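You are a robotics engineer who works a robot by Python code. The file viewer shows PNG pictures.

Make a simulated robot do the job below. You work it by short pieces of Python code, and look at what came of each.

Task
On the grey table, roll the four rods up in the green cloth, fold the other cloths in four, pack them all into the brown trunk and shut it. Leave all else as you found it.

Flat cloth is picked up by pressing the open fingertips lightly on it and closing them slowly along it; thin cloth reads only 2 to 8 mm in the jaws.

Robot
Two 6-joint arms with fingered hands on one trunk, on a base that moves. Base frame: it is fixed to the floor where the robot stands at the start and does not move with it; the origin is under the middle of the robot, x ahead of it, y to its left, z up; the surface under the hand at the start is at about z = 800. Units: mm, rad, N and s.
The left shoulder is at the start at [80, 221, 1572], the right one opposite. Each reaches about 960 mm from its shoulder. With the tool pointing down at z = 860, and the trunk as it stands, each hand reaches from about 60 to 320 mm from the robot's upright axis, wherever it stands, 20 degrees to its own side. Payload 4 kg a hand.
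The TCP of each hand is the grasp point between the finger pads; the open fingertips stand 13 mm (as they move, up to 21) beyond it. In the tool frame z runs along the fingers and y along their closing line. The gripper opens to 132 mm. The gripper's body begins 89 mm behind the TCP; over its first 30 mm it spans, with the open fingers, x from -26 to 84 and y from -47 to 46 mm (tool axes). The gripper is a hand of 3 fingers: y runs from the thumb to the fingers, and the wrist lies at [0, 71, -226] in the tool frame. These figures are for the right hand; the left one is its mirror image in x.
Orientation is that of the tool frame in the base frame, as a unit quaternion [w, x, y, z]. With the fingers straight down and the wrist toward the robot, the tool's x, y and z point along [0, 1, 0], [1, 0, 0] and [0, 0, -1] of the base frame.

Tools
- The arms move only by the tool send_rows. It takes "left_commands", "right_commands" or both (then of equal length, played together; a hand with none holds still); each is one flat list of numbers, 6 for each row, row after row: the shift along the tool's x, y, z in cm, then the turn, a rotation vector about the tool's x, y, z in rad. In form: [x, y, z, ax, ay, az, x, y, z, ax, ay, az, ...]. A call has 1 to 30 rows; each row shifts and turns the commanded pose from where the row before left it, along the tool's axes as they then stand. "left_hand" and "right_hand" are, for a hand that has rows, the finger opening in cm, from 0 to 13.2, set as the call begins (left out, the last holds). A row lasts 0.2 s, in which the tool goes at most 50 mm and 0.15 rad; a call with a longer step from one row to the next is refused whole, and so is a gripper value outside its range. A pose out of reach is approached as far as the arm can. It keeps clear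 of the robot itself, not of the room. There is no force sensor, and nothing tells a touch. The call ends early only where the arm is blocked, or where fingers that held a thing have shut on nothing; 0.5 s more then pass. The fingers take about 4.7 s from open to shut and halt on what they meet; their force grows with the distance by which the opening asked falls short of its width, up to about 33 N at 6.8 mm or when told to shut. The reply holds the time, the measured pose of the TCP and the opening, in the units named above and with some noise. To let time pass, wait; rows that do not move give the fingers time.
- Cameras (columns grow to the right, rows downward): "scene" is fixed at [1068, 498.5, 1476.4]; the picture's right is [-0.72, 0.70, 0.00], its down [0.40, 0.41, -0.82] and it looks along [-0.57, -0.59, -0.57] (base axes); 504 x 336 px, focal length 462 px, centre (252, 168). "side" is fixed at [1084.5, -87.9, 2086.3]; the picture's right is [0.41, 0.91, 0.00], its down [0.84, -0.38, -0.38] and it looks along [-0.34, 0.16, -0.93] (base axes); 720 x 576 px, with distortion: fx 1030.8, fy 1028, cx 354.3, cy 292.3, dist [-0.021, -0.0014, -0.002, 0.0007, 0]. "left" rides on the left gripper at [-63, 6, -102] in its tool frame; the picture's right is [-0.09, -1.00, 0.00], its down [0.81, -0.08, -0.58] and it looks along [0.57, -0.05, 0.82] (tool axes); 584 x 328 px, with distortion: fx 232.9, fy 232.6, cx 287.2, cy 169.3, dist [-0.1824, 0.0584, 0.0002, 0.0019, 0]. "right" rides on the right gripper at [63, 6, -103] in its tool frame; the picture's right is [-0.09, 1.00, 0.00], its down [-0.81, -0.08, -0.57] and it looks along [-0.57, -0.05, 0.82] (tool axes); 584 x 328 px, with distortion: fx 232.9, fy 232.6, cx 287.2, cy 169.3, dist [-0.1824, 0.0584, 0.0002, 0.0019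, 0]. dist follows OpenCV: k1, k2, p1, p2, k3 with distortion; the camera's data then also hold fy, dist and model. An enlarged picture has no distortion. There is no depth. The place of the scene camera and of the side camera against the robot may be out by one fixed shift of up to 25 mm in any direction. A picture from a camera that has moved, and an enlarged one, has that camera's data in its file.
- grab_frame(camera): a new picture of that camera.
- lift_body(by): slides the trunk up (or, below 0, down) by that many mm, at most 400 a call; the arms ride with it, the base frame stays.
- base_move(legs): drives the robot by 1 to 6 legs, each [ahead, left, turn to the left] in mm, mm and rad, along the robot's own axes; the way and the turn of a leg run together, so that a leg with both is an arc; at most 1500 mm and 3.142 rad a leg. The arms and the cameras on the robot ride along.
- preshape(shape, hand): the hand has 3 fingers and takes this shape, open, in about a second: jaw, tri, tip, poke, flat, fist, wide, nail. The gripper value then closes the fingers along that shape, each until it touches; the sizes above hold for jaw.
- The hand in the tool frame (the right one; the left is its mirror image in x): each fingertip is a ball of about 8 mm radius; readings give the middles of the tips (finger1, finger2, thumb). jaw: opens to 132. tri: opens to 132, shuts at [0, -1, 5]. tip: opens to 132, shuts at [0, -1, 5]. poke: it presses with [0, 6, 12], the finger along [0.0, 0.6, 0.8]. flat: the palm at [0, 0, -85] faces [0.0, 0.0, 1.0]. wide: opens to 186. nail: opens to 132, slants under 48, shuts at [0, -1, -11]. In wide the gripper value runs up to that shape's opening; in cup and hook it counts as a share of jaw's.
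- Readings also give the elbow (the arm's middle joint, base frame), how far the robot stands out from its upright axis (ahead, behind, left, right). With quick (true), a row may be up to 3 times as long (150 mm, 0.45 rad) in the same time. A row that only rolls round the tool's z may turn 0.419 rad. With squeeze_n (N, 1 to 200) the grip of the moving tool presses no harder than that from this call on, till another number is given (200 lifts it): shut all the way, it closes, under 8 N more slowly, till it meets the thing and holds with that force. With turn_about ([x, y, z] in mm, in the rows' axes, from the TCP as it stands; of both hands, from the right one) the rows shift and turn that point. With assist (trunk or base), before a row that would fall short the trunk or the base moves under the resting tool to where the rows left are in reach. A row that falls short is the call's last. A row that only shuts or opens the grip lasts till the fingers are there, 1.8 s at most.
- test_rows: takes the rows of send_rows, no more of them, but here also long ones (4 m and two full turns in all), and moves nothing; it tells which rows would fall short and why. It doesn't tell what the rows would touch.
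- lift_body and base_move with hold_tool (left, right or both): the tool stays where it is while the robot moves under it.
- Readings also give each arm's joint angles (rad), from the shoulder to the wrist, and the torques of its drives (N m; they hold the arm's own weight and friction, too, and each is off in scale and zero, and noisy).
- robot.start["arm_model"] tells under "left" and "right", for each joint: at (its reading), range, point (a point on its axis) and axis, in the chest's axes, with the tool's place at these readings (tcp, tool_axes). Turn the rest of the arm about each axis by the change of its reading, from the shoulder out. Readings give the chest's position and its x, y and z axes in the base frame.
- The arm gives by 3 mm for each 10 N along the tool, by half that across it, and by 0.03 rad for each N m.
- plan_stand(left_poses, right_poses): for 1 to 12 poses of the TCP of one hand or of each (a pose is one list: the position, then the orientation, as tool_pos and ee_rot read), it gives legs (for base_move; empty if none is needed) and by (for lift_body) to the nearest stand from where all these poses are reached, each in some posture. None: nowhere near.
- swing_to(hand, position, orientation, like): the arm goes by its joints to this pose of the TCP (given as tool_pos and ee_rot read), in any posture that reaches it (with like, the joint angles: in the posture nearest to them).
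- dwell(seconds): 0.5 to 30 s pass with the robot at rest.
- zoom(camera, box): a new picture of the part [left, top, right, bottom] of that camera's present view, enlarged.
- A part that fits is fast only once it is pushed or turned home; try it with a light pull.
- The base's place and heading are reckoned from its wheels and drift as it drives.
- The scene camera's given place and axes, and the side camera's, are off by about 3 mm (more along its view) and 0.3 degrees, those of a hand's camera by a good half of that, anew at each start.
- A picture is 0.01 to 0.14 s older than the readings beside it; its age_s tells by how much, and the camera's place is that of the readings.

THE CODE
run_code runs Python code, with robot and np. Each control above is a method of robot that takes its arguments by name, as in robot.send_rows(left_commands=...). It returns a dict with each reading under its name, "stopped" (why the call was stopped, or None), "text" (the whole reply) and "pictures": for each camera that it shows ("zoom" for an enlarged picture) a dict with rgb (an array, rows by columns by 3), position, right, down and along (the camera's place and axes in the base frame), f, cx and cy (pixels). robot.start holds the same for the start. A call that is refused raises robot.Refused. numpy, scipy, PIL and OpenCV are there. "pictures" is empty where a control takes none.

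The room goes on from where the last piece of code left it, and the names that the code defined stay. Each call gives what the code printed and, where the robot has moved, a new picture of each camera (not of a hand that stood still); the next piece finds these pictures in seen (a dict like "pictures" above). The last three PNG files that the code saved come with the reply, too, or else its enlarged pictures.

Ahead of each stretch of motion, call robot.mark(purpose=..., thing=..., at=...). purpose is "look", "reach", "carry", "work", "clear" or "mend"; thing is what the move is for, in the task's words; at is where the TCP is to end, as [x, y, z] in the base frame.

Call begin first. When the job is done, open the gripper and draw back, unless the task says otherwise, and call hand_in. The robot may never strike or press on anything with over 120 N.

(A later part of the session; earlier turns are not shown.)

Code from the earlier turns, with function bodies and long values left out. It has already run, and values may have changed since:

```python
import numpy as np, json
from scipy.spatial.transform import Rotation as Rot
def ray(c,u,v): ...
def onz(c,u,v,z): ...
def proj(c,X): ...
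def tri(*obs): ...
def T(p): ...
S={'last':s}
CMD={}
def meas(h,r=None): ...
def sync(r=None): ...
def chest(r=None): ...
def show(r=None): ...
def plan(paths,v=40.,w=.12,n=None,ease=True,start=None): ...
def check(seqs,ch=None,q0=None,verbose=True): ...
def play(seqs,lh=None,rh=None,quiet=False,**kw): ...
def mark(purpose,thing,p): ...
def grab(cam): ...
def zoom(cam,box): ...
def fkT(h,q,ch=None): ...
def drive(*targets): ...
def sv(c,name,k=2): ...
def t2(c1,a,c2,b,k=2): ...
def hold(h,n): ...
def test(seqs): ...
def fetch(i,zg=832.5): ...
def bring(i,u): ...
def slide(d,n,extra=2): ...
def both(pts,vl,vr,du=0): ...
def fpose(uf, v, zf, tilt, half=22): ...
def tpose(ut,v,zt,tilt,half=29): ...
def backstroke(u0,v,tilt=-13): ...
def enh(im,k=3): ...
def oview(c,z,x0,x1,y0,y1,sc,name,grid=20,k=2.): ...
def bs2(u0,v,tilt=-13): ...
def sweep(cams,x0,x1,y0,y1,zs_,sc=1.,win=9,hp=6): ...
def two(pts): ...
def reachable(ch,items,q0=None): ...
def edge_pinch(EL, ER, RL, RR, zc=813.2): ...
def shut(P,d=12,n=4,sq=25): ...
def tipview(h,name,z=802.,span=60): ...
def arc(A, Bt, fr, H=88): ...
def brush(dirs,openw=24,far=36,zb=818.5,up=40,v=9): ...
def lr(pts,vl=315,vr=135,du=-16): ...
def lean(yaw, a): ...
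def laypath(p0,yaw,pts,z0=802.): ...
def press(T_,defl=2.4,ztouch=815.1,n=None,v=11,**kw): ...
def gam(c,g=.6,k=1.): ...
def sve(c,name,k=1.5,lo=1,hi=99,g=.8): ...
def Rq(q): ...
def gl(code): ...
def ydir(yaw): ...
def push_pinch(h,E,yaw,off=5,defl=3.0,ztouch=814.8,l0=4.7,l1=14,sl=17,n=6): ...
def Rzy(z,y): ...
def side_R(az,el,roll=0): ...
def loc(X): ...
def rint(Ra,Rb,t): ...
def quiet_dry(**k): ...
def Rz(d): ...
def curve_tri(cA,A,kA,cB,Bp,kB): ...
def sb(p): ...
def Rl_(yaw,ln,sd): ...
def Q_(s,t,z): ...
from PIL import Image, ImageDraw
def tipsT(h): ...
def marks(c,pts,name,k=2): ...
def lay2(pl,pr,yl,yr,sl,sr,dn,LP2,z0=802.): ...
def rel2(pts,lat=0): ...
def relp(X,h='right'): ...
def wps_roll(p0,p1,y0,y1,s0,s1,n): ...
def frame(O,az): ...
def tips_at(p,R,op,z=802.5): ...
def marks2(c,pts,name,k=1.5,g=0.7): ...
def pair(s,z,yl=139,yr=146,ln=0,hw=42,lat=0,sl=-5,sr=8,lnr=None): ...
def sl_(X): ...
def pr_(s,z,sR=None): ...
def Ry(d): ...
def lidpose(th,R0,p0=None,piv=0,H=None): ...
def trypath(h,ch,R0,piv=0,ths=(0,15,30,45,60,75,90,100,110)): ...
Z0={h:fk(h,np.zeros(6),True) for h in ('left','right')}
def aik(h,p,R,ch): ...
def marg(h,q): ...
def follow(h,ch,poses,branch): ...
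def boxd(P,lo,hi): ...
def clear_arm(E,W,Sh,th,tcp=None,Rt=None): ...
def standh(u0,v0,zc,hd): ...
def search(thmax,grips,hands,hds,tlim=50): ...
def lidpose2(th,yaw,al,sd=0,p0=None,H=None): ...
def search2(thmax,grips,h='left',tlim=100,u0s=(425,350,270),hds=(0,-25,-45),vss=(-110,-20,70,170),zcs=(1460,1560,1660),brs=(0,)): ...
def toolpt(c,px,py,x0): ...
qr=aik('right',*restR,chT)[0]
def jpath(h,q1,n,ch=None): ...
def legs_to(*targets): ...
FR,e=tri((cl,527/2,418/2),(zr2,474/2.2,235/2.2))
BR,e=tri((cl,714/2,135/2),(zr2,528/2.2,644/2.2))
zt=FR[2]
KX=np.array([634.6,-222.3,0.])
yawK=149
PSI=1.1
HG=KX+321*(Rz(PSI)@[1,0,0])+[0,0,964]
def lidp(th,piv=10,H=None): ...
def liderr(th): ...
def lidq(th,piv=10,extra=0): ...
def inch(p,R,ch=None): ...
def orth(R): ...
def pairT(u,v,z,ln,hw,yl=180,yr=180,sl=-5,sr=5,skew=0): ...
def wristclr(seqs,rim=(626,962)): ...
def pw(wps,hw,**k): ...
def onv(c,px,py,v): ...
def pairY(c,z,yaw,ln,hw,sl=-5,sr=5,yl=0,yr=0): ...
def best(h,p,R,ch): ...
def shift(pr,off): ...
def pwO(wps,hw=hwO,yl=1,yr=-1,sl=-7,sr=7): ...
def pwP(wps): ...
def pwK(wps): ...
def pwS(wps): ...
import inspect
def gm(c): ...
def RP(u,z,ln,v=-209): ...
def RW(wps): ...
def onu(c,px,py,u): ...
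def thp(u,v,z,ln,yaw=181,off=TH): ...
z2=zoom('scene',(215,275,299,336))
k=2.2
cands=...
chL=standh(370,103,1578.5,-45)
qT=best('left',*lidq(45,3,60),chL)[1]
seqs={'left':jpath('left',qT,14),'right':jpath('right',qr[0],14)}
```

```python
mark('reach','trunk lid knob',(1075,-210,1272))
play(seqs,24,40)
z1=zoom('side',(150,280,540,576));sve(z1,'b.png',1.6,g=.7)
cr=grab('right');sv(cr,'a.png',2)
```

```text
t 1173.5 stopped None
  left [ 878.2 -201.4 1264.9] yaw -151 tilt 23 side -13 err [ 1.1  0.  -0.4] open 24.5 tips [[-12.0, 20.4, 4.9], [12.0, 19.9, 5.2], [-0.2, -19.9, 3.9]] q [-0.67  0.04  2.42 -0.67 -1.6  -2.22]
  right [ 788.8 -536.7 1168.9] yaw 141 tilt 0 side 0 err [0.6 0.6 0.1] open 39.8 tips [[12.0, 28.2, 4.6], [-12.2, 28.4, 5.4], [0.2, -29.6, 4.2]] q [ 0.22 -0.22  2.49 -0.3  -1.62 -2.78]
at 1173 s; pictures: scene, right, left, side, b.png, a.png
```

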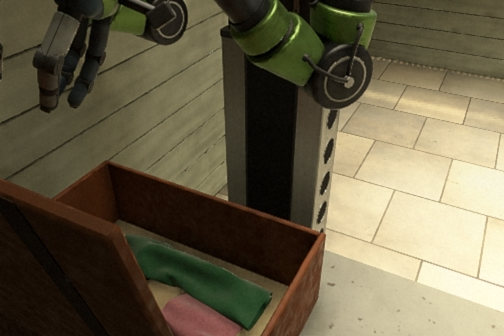

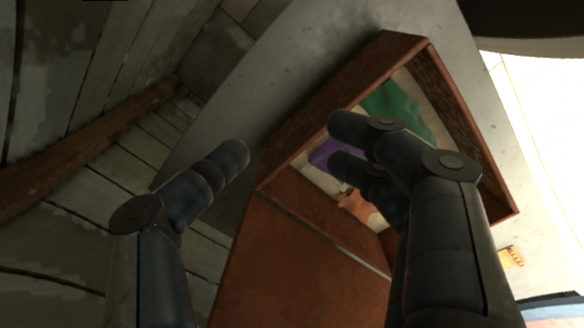

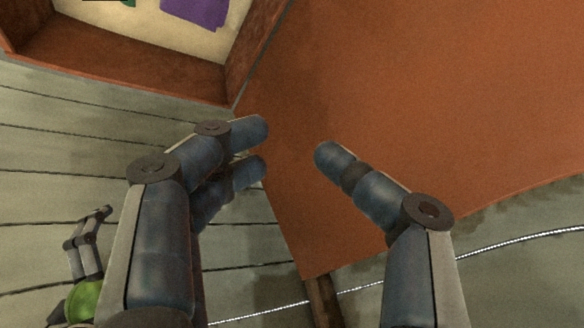

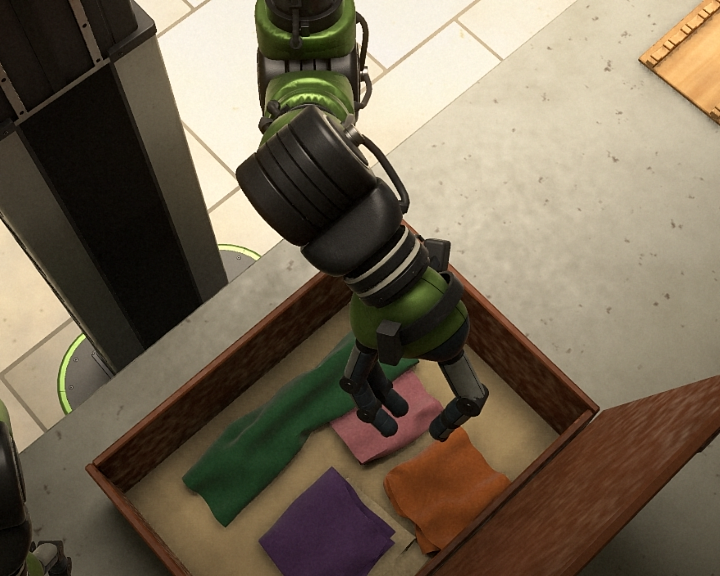

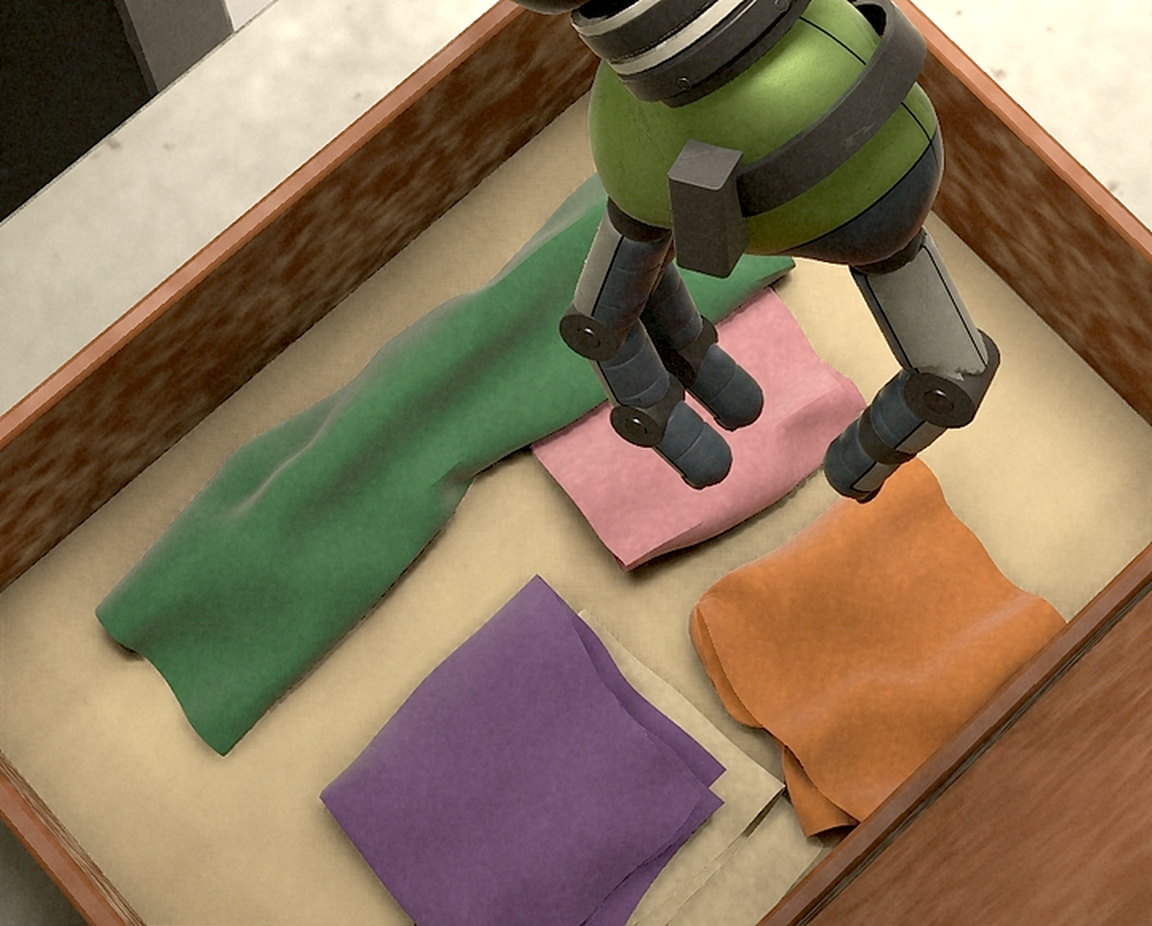

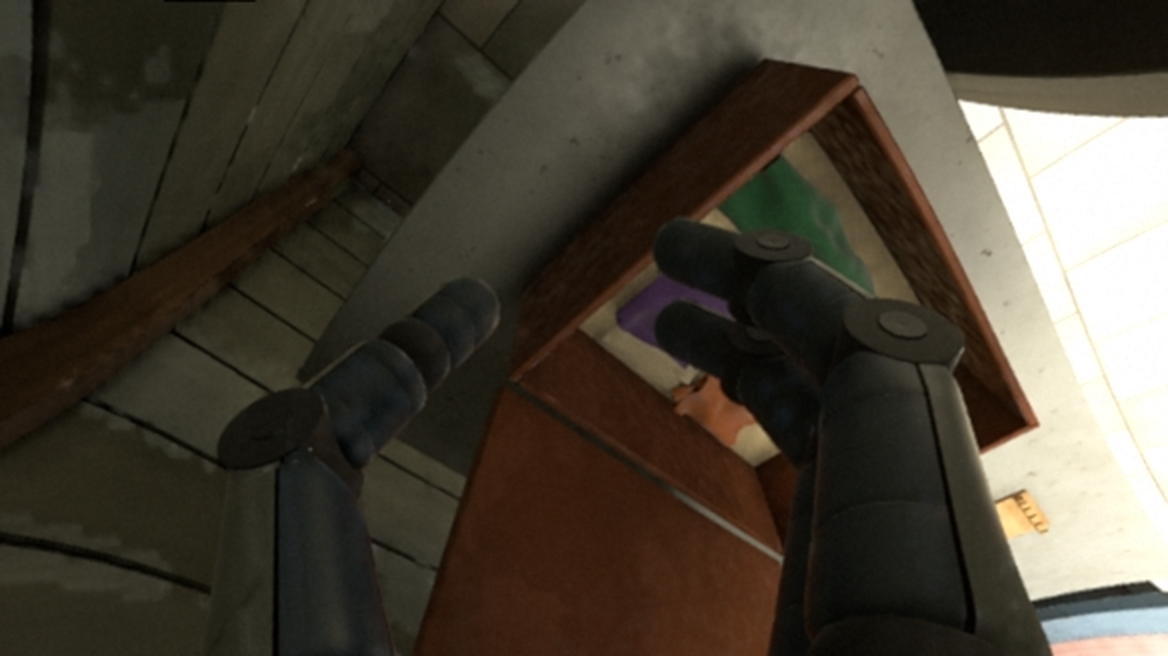

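```python
r=robot.base_move(legs=legs_to((370,-50,-8),(369,114,-45)));sync(r);show()
x_,y_,h_=S['last']['robot x, y, heading'];print(T(np.array([x_,y_,0])).round(1),np.degrees(h_)-18,chest()[0].round(1))
cl=grab('left');sv(cl,'a.png',2)
```

```text
t 1176.9 stopped None
  left [ 714.6 -203.6 1264.5] yaw 163 tilt 7 side -26 err [0. 0. 0.] open 24.5 tips [[-12.0, 20.4, 4.9], [12.0, 19.9, 5.2], [-0.2, -19.9, 3.9]] q [-0.67  0.04  2.42 -0.67 -1.59 -2.21]
  right [ 412.8 -374.1 1168.2] yaw 95 tilt -0 side -0 err [0. 0. 0.] open 39.8 tips [[12.0, 28.2, 4.6], [-12.2, 28.4, 5.4], [0.2, -29.6, 4.2]] q [ 0.22 -0.22  2.49 -0.3  -1.62 -2.78]
[375.6 121.5   0. ] -44.87172059163561 [ 376.3  113.5 1578.5]
at 1177 s; pictures: scene, right, left, side, a.png
```

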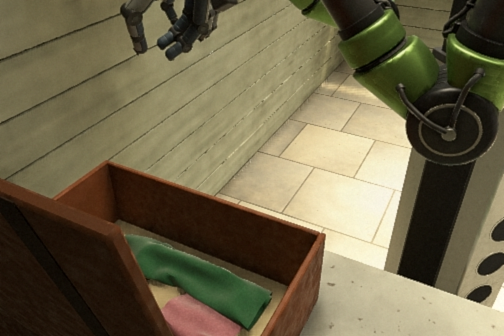

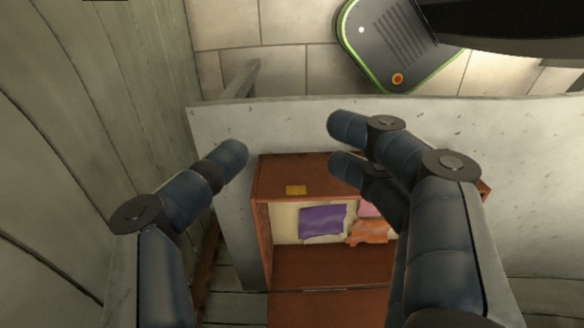

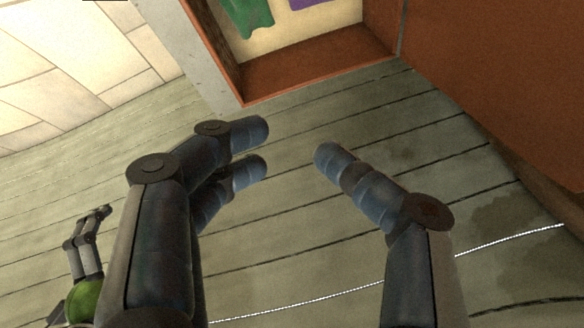

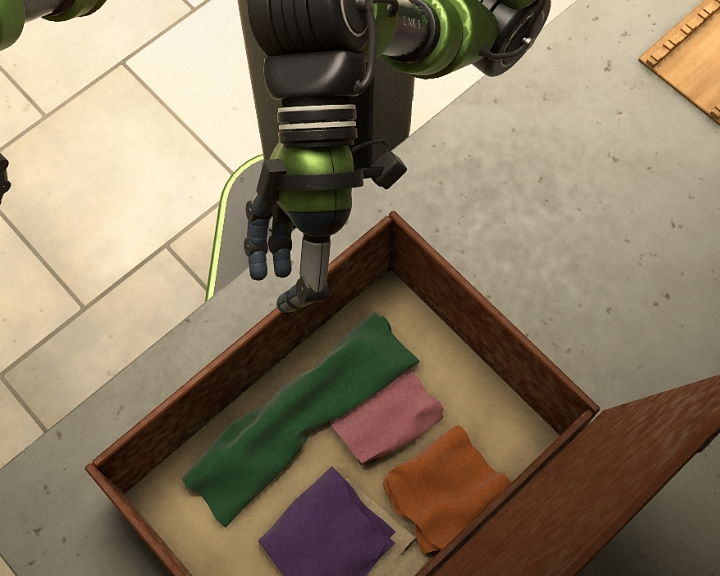

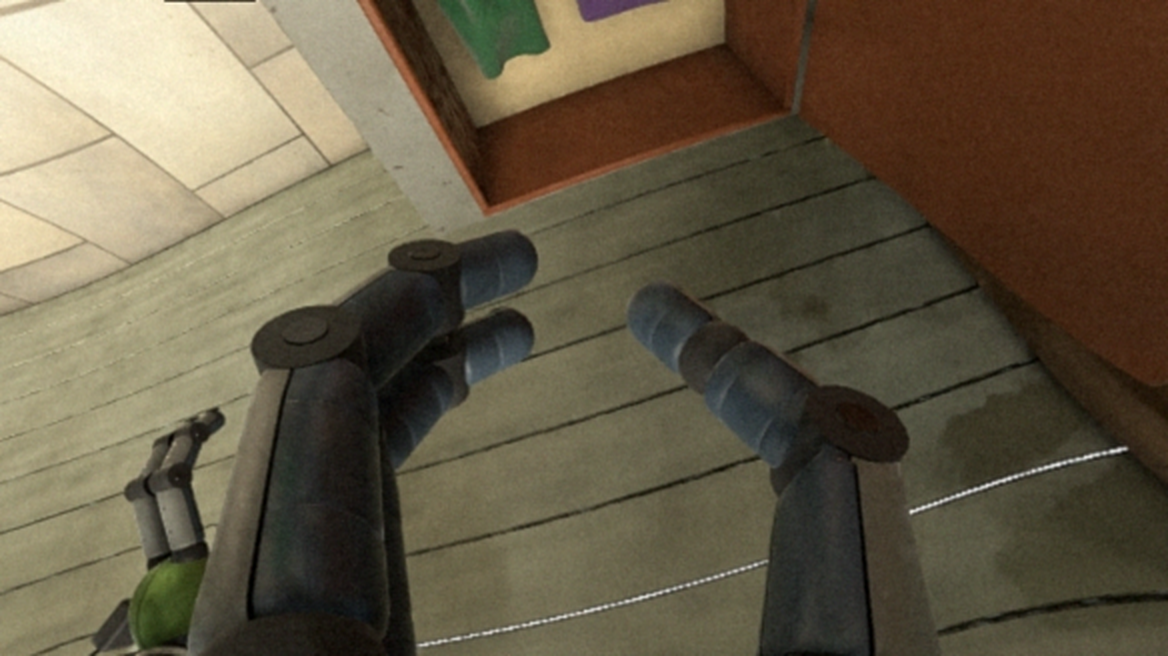

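```python
print('FR',FR,'BR',BR,'zt',zt)
zr=zoom('right',(235,140,355,230));sve(zr,'a.png',2.2,g=.8)
za=zoom('left',(200,40,300,125));sve(za,'b.png',2.2,g=.8)
zb=zoom('left',(345,0,445,85));sve(zb,'c.png',2.2,g=.8)
```

```text
FR [ 613.2 -457.   973.8] BR [ 970.8 -453.1  971.7] zt 973.8
at 1177 s; pictures: a.png, b.png, c.png
```

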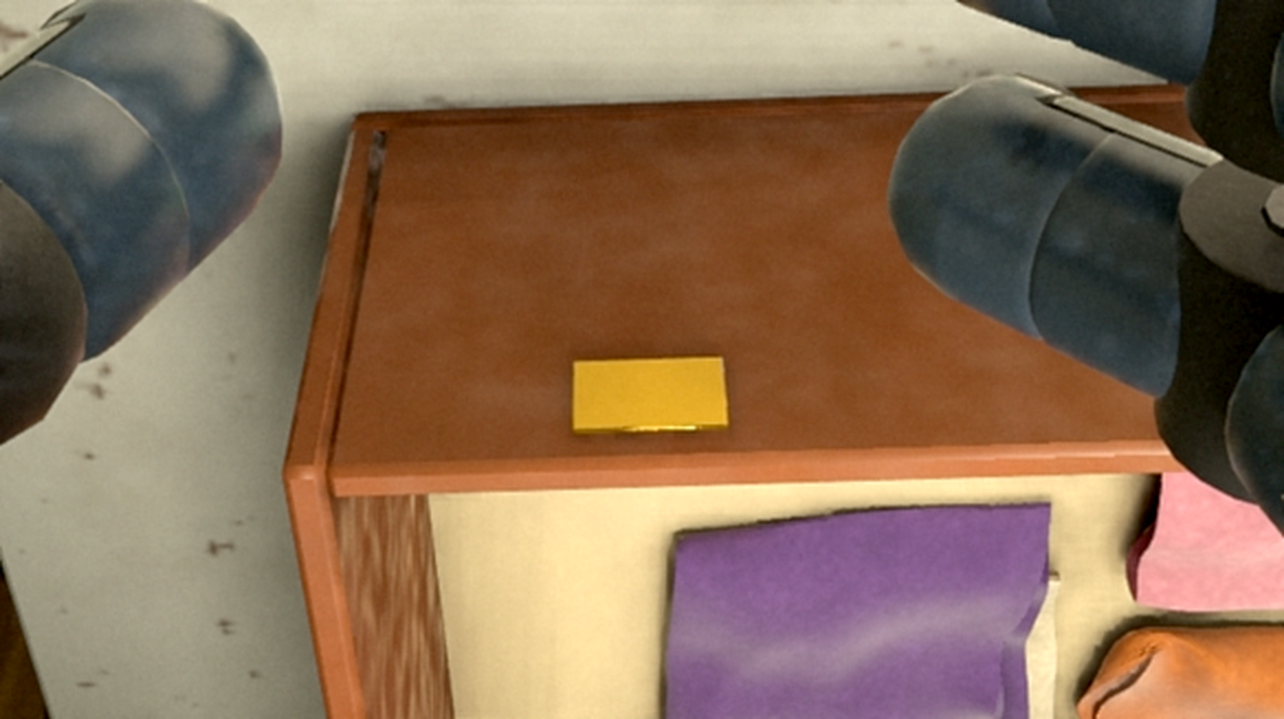

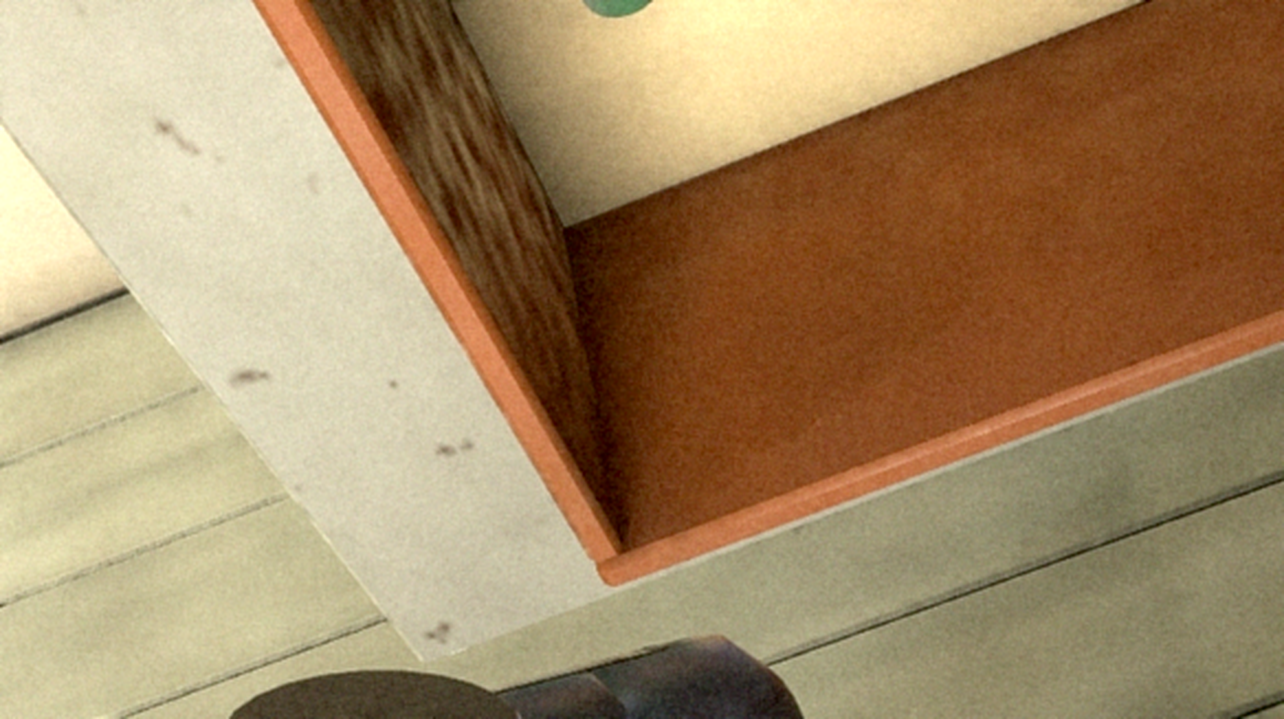

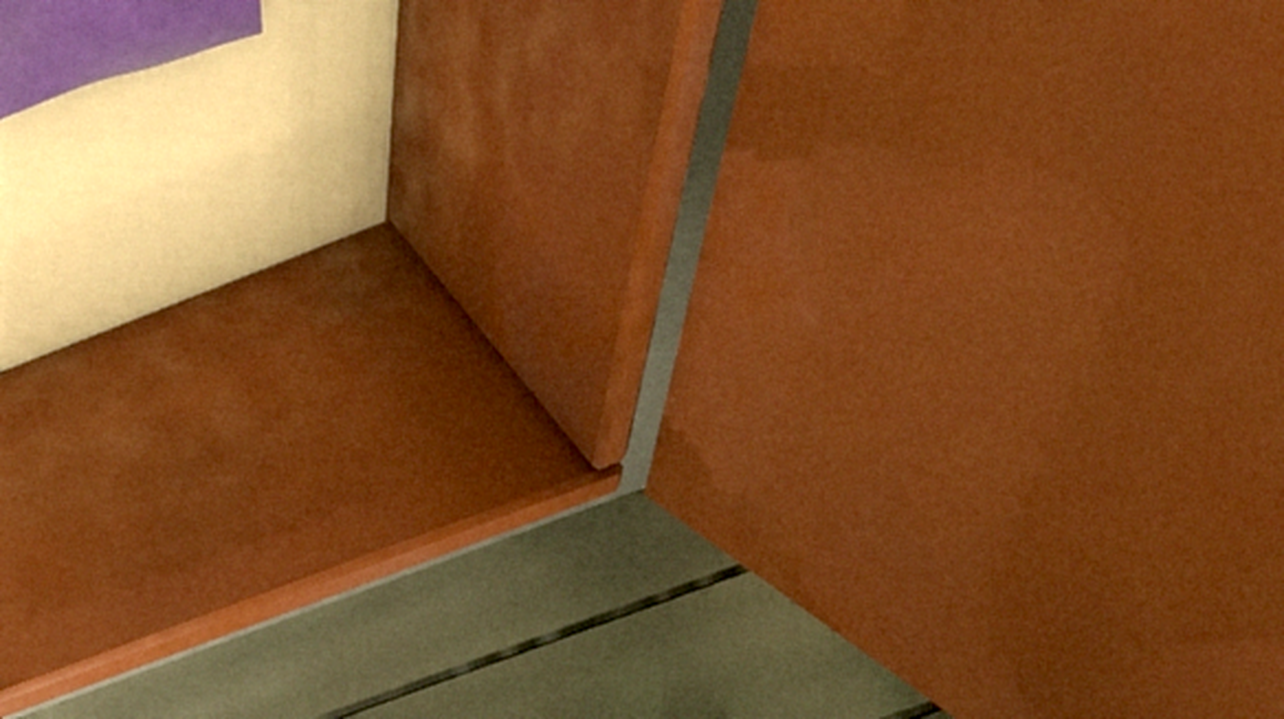

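```python
k=2.2
print('FR outer',tri((za,606/k,584/k),(zr,288/k,478/k)))
print('FR inner',tri((za,622/k,550/k),(zr,337/k,497/k)))
for z in (962,):
    f1=onz(za,606/k,586/k,z);b1=onz(zb,620/k,491/k,z);print('FRo',f1.round(1),'BRo',b1.round(1),'psi',np.degrees(np.arctan2(b1[1]-f1[1],b1[0]-f1[0])).round(2))
    f2=onz(za,622/k,552/k,z);b2=onz(zb,597/k,468/k,z);print('FRi',f2.round(1),'BRi',b2.round(1))
    print('back rim outer',onz(zb,625/k,460/k,z).round(1),onz(zb,722/k,5/k,z).round(1))
    print('front rim outer',onz(za,597/k,562/k,z).round(1),onz(za,255/k,3/k,z).round(1))
    print('front rim (right cam) inner',onz(zr,337/k,497/k,z).round(1),onz(zr,1165/k,470/k,z).round(1))
print('floor corners',onz(za,565/k,227/k,813).round(1),onz(zb,388/k,221/k,813).round(1))
print('lid lower corner at z 958,962,966',[onz(zb,646/k,490/k,z).round(1) for z in (955,962,968)])
```

```text
FR outer (array([ 637.2, -443.5,  958. ]), [0.7, 0.7])
FR inner (array([ 645.1, -433.6,  957. ]), [0.2, 0.2])
FRo [ 637.6 -439.6  962. ] BRo [ 976.2 -426.3  962. ] psi 2.25
FRi [ 646.  -430.1  962. ] BRi [ 967.  -415.9  962. ]
back rim outer [ 975.2 -416.3  962. ] [ 970.  -305.5  962. ]
front rim outer [ 638.5 -430.6  962. ] [ 630.4 -273.4  962. ]
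front rim (right cam) inner [ 640.2 -432.4  962. ] [ 631.8 -242.7  962. ]
floor corners [ 647.1 -432.2  813. ] [ 967.5 -418.5  813. ]
lid lower corner at z 958,962,966 [array([ 989.5, -435.2,  955. ]), array([ 984.5, -429. ,  962. ]), array([ 980.2, -423.7,  968. ])]
at 1177 s; pictures: none, as the robot has not moved
```

```python
LD=dict(K=np.array([644.7,-209.9,0.]),dpsi=1.4)
def nl(th,piv=3,extra=0):
    p_,R_=lidq(th,piv,extra); Rr_=Rz(LD['dpsi']); return Rr_@(p_-KX)+LD['K'],Rr_@R_
def nX(Xc,th):
    """point given in the shut lid (old odometry) -> present odometry at lid angle th"""
    Rh=Rz(PSI)@Ry(th)@Rz(-PSI); return Rz(LD['dpsi'])@(HG+Rh@(np.array(Xc,float)-HG)-KX)+LD['K']
print('knob head open',nX([KX[0],KX[1],996],104.5).round(1))
seqs=plan({'left':[nl(58,3,52),nl(72,3,52),nl(84,3,62),nl(94,3,72),nl(104.5,3,72)]},v=26,w=.09)
check(seqs)
if test(seqs):
    play(seqs,24,None)
    cl=grab('left');marks(cl,[nX([KX[0],KX[1],998.7],104.5),nX([KX[0],KX[1],973.8],104.5)],'a.png')
    cs=grab('scene');sv(cs,'b.png',2)
```

```text
knob head open [1076.6 -191.  1266.8]
left 18 rows; ik err 0.0 margins [1.24 1.11 0.16 2.24 0.08 0.58] max dq 0.18 end [ 0.36  1.05  0.88  0.54 -1.72 -2.42]
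every row is in reach
t 1181.6 stopped None
  left [1103.2 -184.2 1342.2] yaw 161 tilt -42 side -29 err [0.5 1.7 0.5] open 24.5 tips [[-12.0, 20.4, 4.9], [12.0, 19.9, 5.2], [-0.2, -20.9, 4.4]] q [ 0.37  1.02  0.95  0.54 -1.75 -2.41]
  right [ 414.1 -371.5 1169.2] yaw 95 tilt -0 side -0 err [1.2 2.5 1. ] open 39.8 tips [[12.0, 28.2, 4.6], [-12.2, 28.4, 5.4], [0.2, -29.6, 4.2]] q [ 0.22 -0.22  2.49 -0.3  -1.62 -2.78]
at 1182 s; pictures: scene, left, side, a.png, b.png
```

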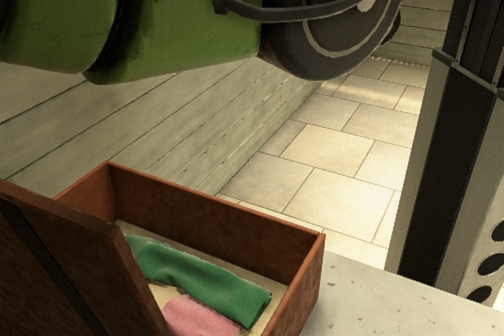

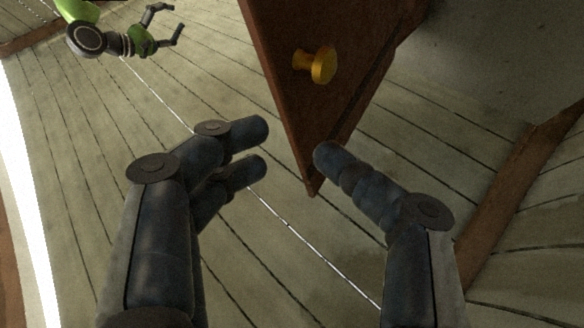

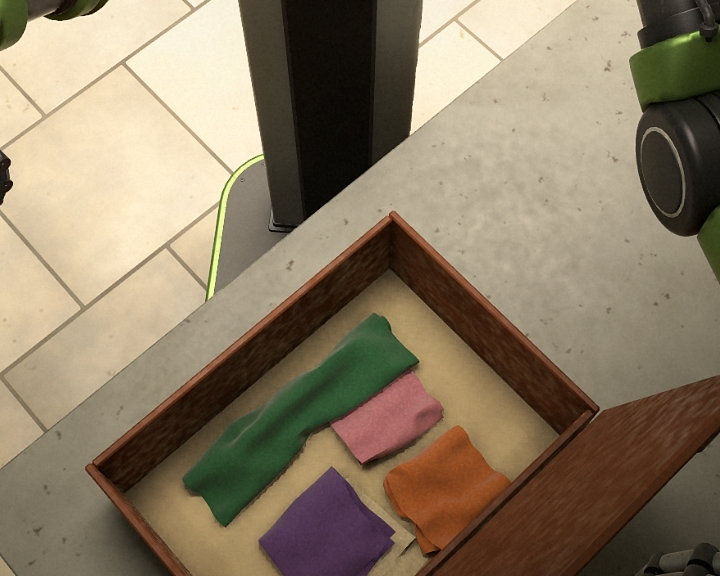

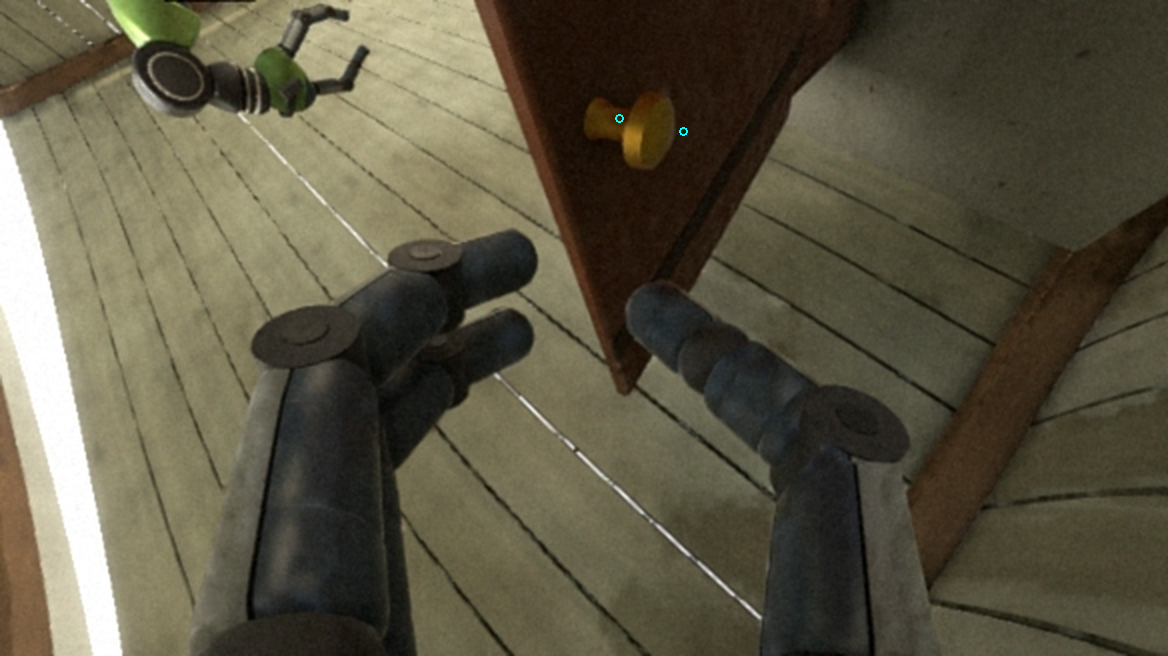

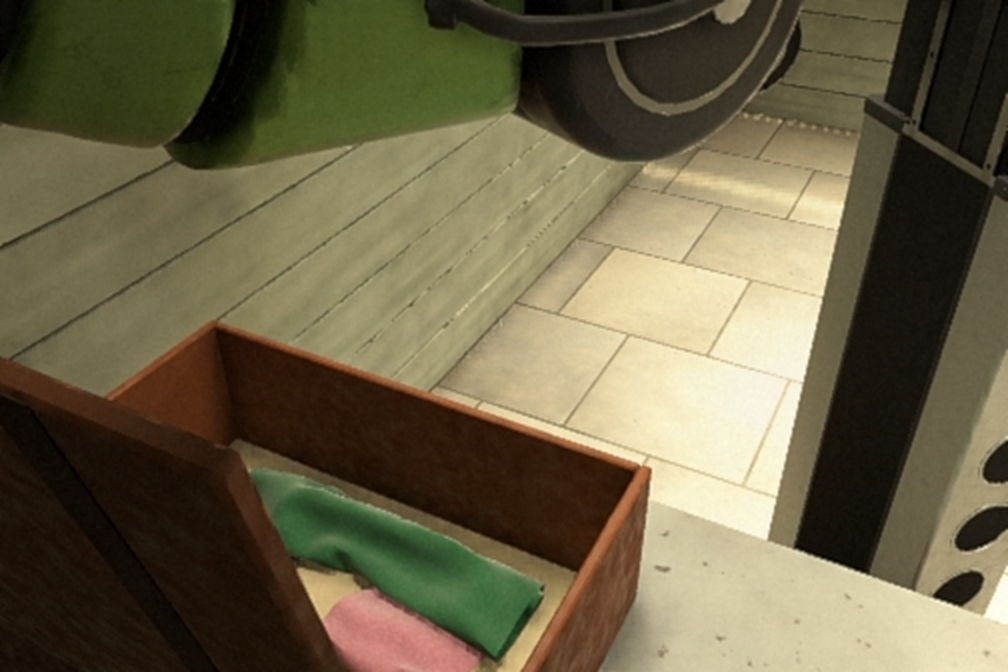

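```python
zk1=zoom('left',(275,35,355,95));sve(zk1,'a.png',2,g=.6)
print(zk1['rgb'].shape, np.round(zk1['position'],1))
ze=zoom('left',(230,0,330,205));sve(ze,'b.png',2.4,g=.6)
```

```text
(327, 584, 3) [1156.4  -79.6 1370.8]
at 1182 s; pictures: a.png, b.png
```

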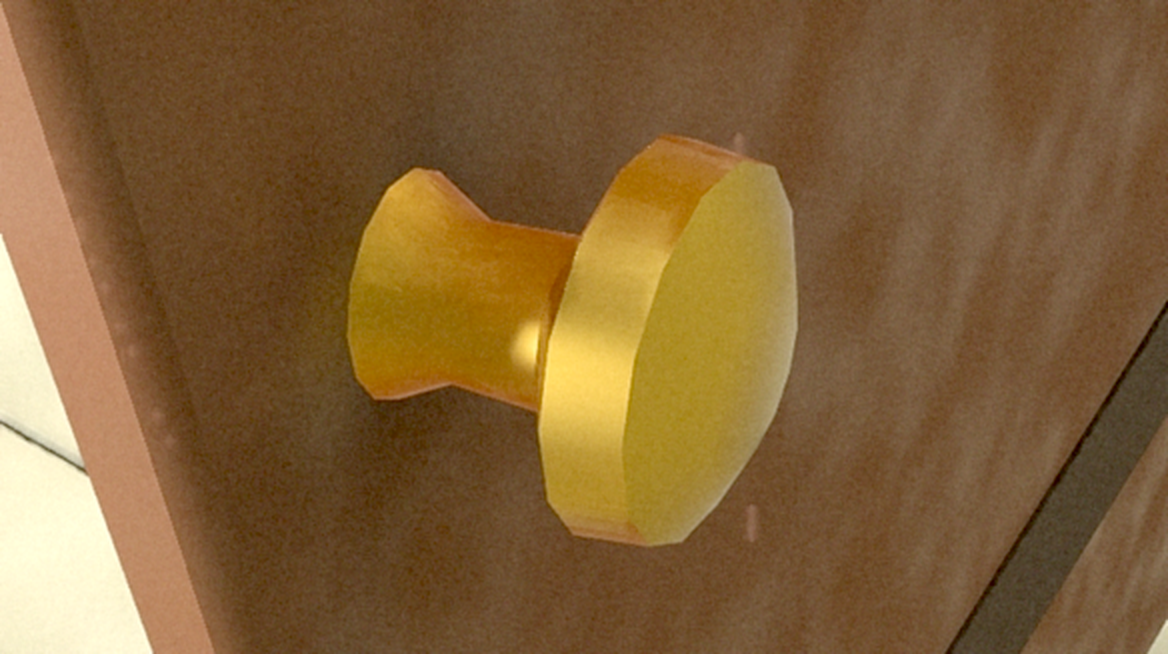

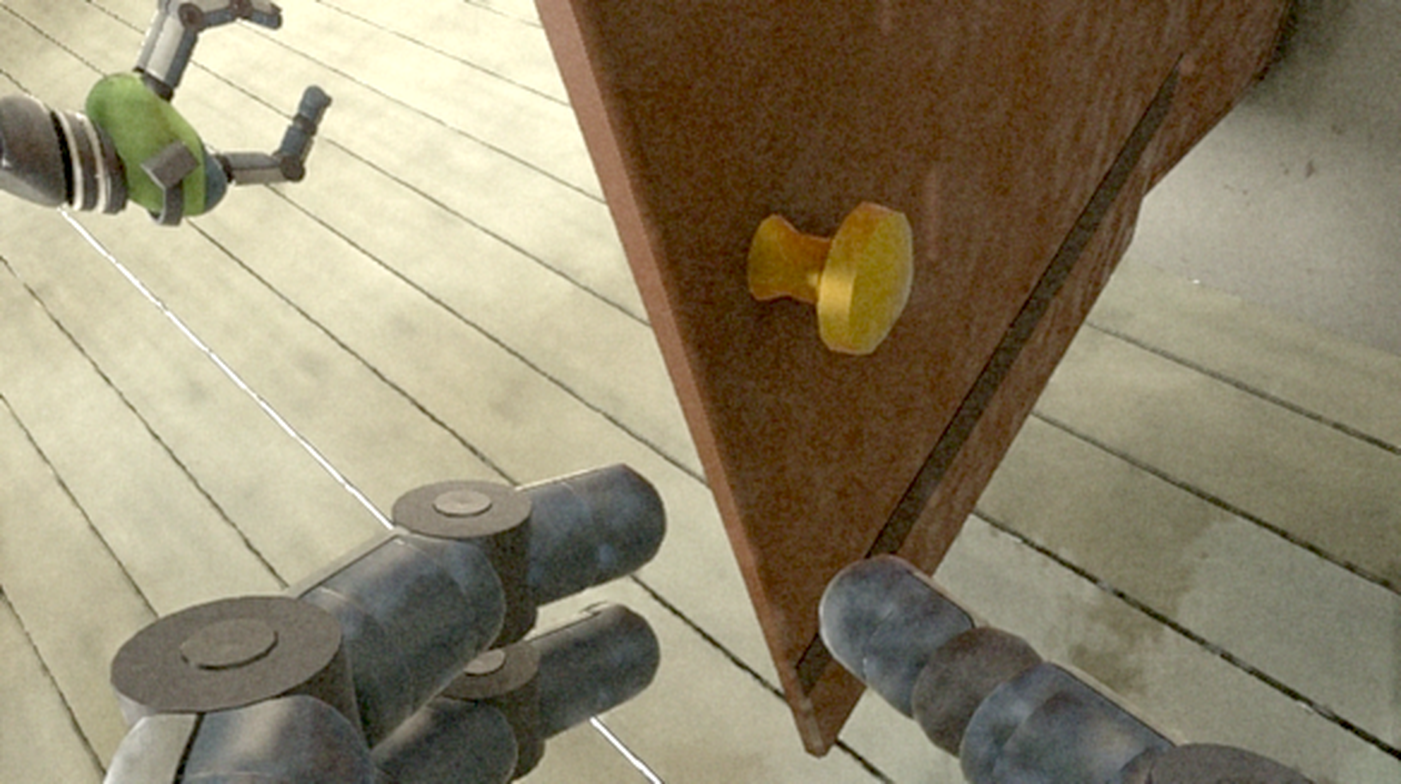

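```python
from scipy.optimize import least_squares
obs=[(zk1,998.7,(710/2,352/2)),(zk1,973.8,(405/2,284/2))]
def resid(x):
    th,dv=x; return np.concatenate([proj(c_,nX([KX[0],KX[1]+dv,z_],th))[0]-np.array(px_) for c_,z_,px_ in obs])
f=least_squares(resid,[103,0]);print(f.x.round(2),f.fun.round(1))
Kh=nX([KX[0],KX[1]+f.x[1],998.7],f.x[0]);print('head top',Kh.round(1))
d_=np.linalg.norm(Kh-zk1['position']); 
r1=ray(zk1,755/2,160/2)[1];r2=ray(zk1,665/2,545/2)[1];ang=np.arccos(r1@r2/np.linalg.norm(r1)/np.linalg.norm(r2));print('dist',d_.round(1),'diam',(ang*d_).round(1))
```

```text
[102.77  -1.79] [-1.7 -0.   2.  -0.3]
head top [1070.2 -193.1 1269.4]
dist 174.9 diam 25.2
at 1182 s; pictures: none, as the robot has not moved
```

```python
LD['K']=LD['K']+np.array([0,-2.,0]); TH0=102.8
seqs=plan({'left':[nl(TH0,3,38)]},v=9,w=.05)
if test(seqs):
    play(seqs,24,None)
    cl=grab('left');q_=proj(cl,nX([KX[0],KX[1],990],TH0))[0];print(q_)
    zk2=zoom('left',(q_[0]-45,q_[1]-32,q_[0]+45,q_[1]+32));sve(zk2,'a.png',2,g=.6)
```

```text
every row is in reach
t 1183.3 stopped None
  left [1083.9 -187.  1313.1] yaw 161 tilt -41 side -29 err [-0.   1.8  0.6] open 24.5 tips [[-12.0, 20.4, 4.9], [12.0, 19.9, 5.2], [-0.2, -20.9, 4.4]] q [ 0.35  0.93  1.07  0.52 -1.74 -2.4 ]
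  right [ 413.9 -371.6 1169.2] yaw 95 tilt -0 side -0 err [1.1 2.5 1. ] open 39.8 tips [[12.0, 28.2, 4.6], [-12.2, 28.4, 5.4], [0.2, -29.6, 4.2]] q [ 0.22 -0.22  2.49 -0.3  -1.62 -2.78]
[308.72816386  97.24379457]
at 1183 s; pictures: scene, left, side, a.png
```

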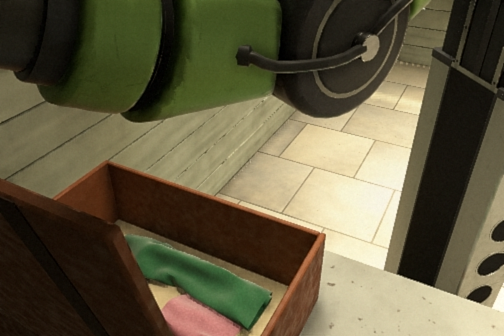

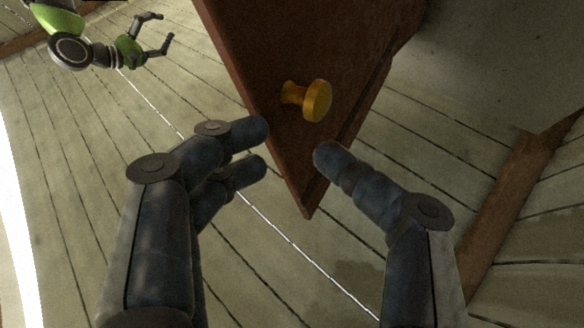

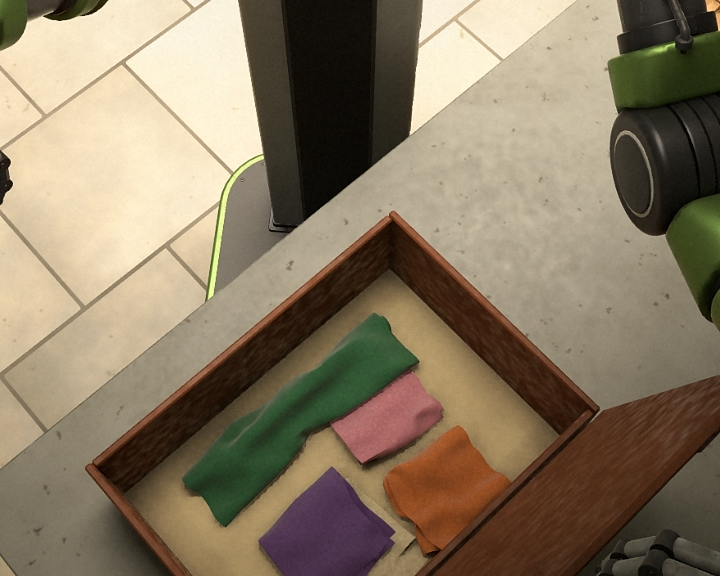

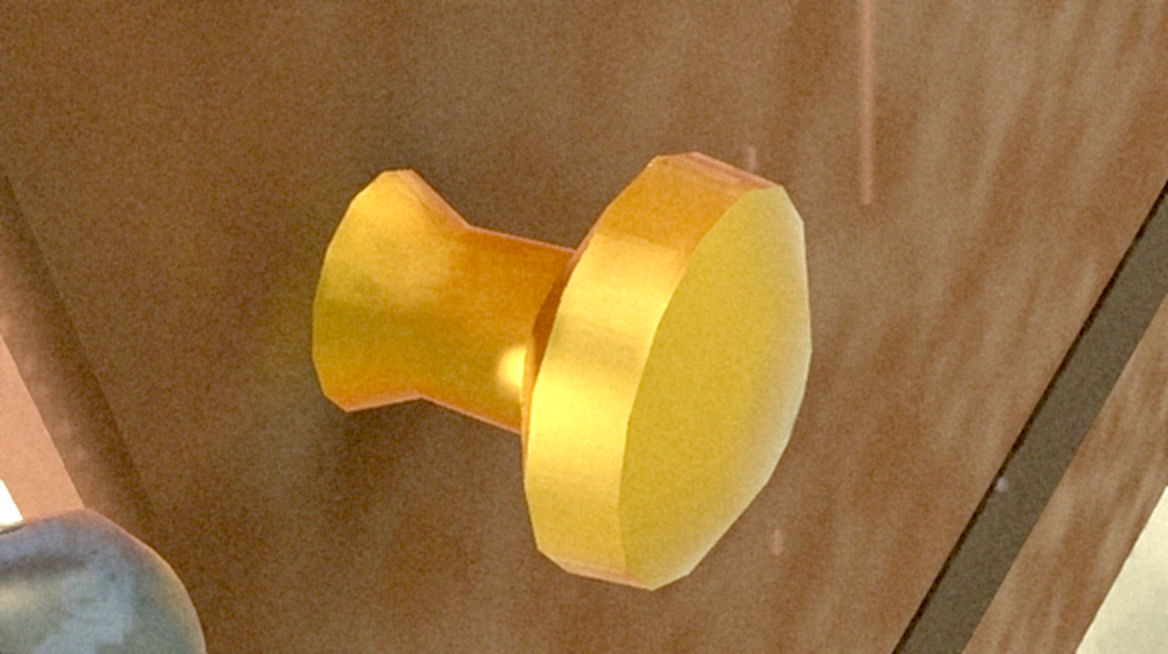

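```python
Xt,e=tri((zk1,710/2,352/2),(zk2,713.5/2,387.5/2));print('top rim',Xt,e)
Xl,e=tri((zk1,625/2,336/2),(zk2,625/2,361/2));print('low rim',Xl,e)
Xb,e=tri((zk1,405/2,284/2),(zk2,374/2,290.5/2));print('base',Xb,e)
print('model',nX([KX[0],KX[1],998.7],TH0).round(1),nX([KX[0],KX[1],973.8],TH0).round(1))
for c_,a_,b_ in ((zk1,(755,160),(665,545)),(zk2,(772,186),(655,589))):
    r1=ray(c_,a_[0]/2,a_[1]/2)[1];r2=ray(c_,b_[0]/2,b_[1]/2)[1];ang=np.arccos(r1@r2/np.linalg.norm(r1)/np.linalg.norm(r2));print('diam',(ang*np.linalg.norm(Xt-c_['position'])).round(1))
Rh=Rz(PSI+LD['dpsi'])@Ry(TH0)
print('offset in lid axes (toward hinge, left, outward normal)',(Rh.T@(Xt-nX([KX[0],KX[1],998.7],TH0))).round(1),(Rh.T@(Xb-nX([KX[0],KX[1],973.8],TH0))).round(1),(Rh.T@(Xl-Xb)).round(1))
print('cam vs tcp',(meas('left')[1].T@(np.array(zk2['position'])-meas('left')[0])).round(1))
```

```text
top rim [1073.2 -189.7 1272.2] [0.3, 0.3]
low rim [1066.1 -191.3 1272.7] [0.5, 0.5]
base [1047.9 -192.1 1276.8] [0.2, 0.2]
model [1070.2 -193.3 1269.3] [1046.  -194.4 1274.9]
diam 24.5
diam 24.7
offset in lid axes (toward hinge, left, outward normal) [-3.5  3.5  2.4] [-2.3  2.2  1.5] [-0.   0.  18.7]
cam vs tcp [ -63.8    6.1 -102.3]
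at 1183 s; pictures: none, as the robot has not moved
```

```python
TH0=103.15
LD['K']=LD['K']+np.array([0,2.9,0])
COMP=np.array([0,-1.8,-0.6])
aL=np.array([0.857,-0.515,0])
def n2(th,piv=3,back=0,up=0,comp=COMP):
    p_,R_=nl(th,piv,0); Rh=Rz(PSI+LD['dpsi'])@Ry(th); return p_+Rh@(aL*(3.3-back)+np.array([0,0,up]))+comp,R_
def tipsL(th):
    Rh=Rz(PSI+LD['dpsi'])@Ry(th); base=nX([KX[0],KX[1],973.8],th)-Rh@np.array([np.interp(th,[0,15,50,90,120],[0,0.2,1.8,2.8,3.0]),0,0])
    return ((tipsT('left')-base)@Rh).round(1)
seqs=plan({'left':[n2(TH0,3,24,0.3),n2(TH0,3,13,0.2)]},v=6,w=.05)
if test(seqs):
    play(seqs,24,None)
    print(tipsL(TH0))
    zk3=zoom('left',(235,95,355,185));sve(zk3,'a.png',2,g=.6)
    print(proj(zk3,nX([KX[0]-2.9,KX[1],998.7],TH0))*2,proj(zk3,nX([KX[0]-2.9,KX[1],992.5],TH0))*2,proj(zk3,nX([KX[0]-2.9,KX[1],973.8],TH0))*2,proj(zk3,tipsT('left'))*2)
```

```text
every row is in reach
t 1185.2 stopped None
  left [1079.7 -180.6 1282.7] yaw 161 tilt -41 side -29 err [0.5 2.3 0.5] open 24.2 tips [[-12.0, 20.4, 4.9], [12.0, 19.9, 5.2], [-0.2, -20.9, 4.4]] q [ 0.35  0.88  1.08  0.52 -1.71 -2.42]
  right [ 414.3 -371.5 1169.2] yaw 95 tilt -0 side -0 err [1.5 2.6 1. ] open 39.8 tips [[12.0, 28.2, 4.6], [-12.2, 28.4, 5.4], [0.2, -29.6, 4.2]] q [ 0.22 -0.22  2.49 -0.3  -1.62 -2.78]
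[[-11.9  23.1   9.6]
 [-24.1   2.5   9.9]
 [  0.1   1.7  44.9]]
[[582.02964304 368.92163011]] [[518.16297731 344.53596999]] [[338.41381323 275.90389141]] [[261.21052163 252.41418688]
 [268.32226728 527.16926203]
 [804.43659275 442.18319588]]
at 1185 s; pictures: scene, left, side, a.png
```

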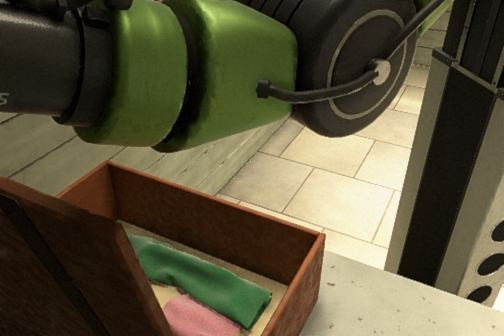

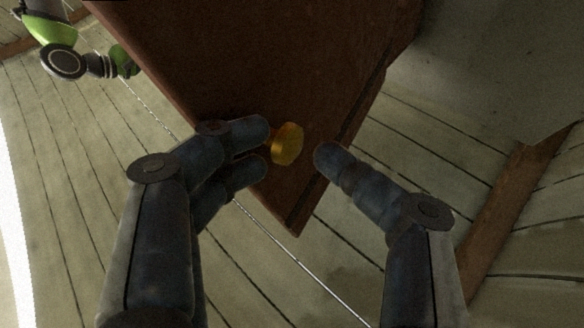

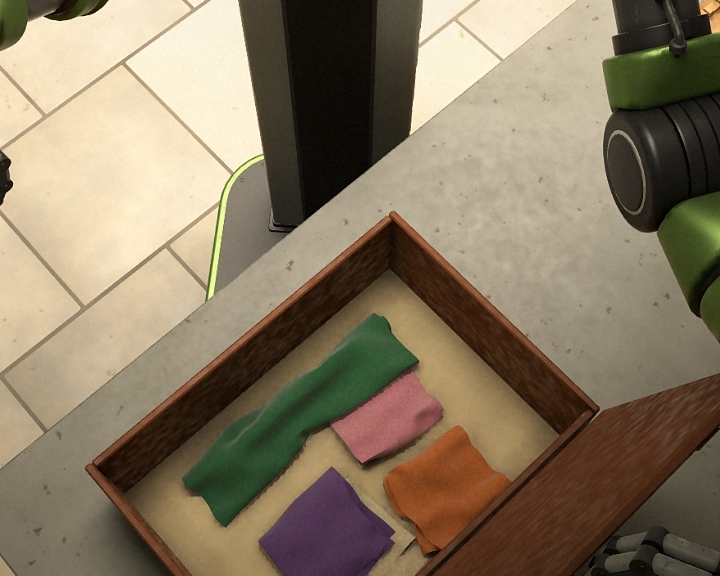

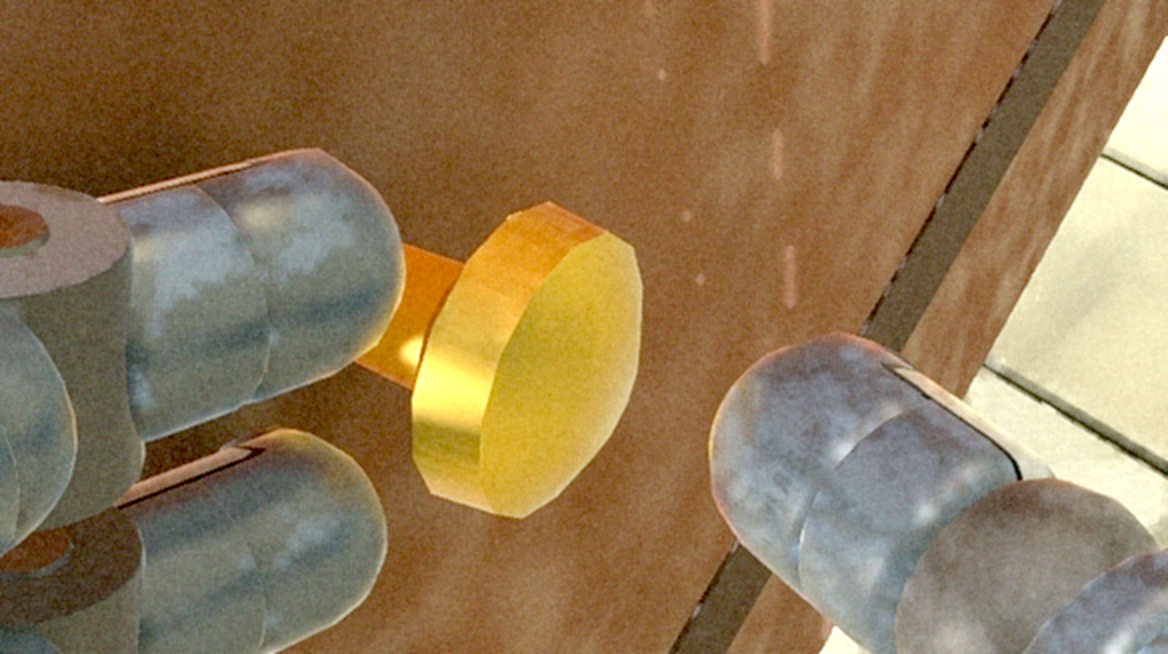

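```python
print(tri((zk1,710/2,352/2),(zk2,713.5/2,387.5/2),(zk3,560/2,375/2)), tri((zk2,713.5/2,387.5/2),(zk3,560/2,375/2)),tri((zk1,710/2,352/2),(zk3,560/2,375/2)))
print(tri((zk1,625/2,336/2),(zk2,625/2,361/2),(zk3,492/2,348/2)))
csn=grab('scene')
a_=cs['rgb'][170:300,0:170].astype(int);b_=csn['rgb'][170:300,0:170].astype(int)
d_=np.clip(np.abs(a_-b_).sum(2)*3,0,255).astype(np.uint8)
Image.fromarray(np.hstack([a_.astype(np.uint8),b_.astype(np.uint8),np.dstack([d_]*3)])).resize((1530,390),Image.LANCZOS).save('a.png')
```

```text
(array([1073.9, -187.9, 1273.7]), [0.4, 0.7, 0.9]) (array([1075. , -185.6, 1274.7]), [0.7, 0.7]) (array([1073.3, -188.4, 1273.6]), [0.6, 0.6])
(array([1067.6, -188.4, 1274.9]), [0.5, 1.0, 1.1])
at 1185 s; pictures: a.png
```

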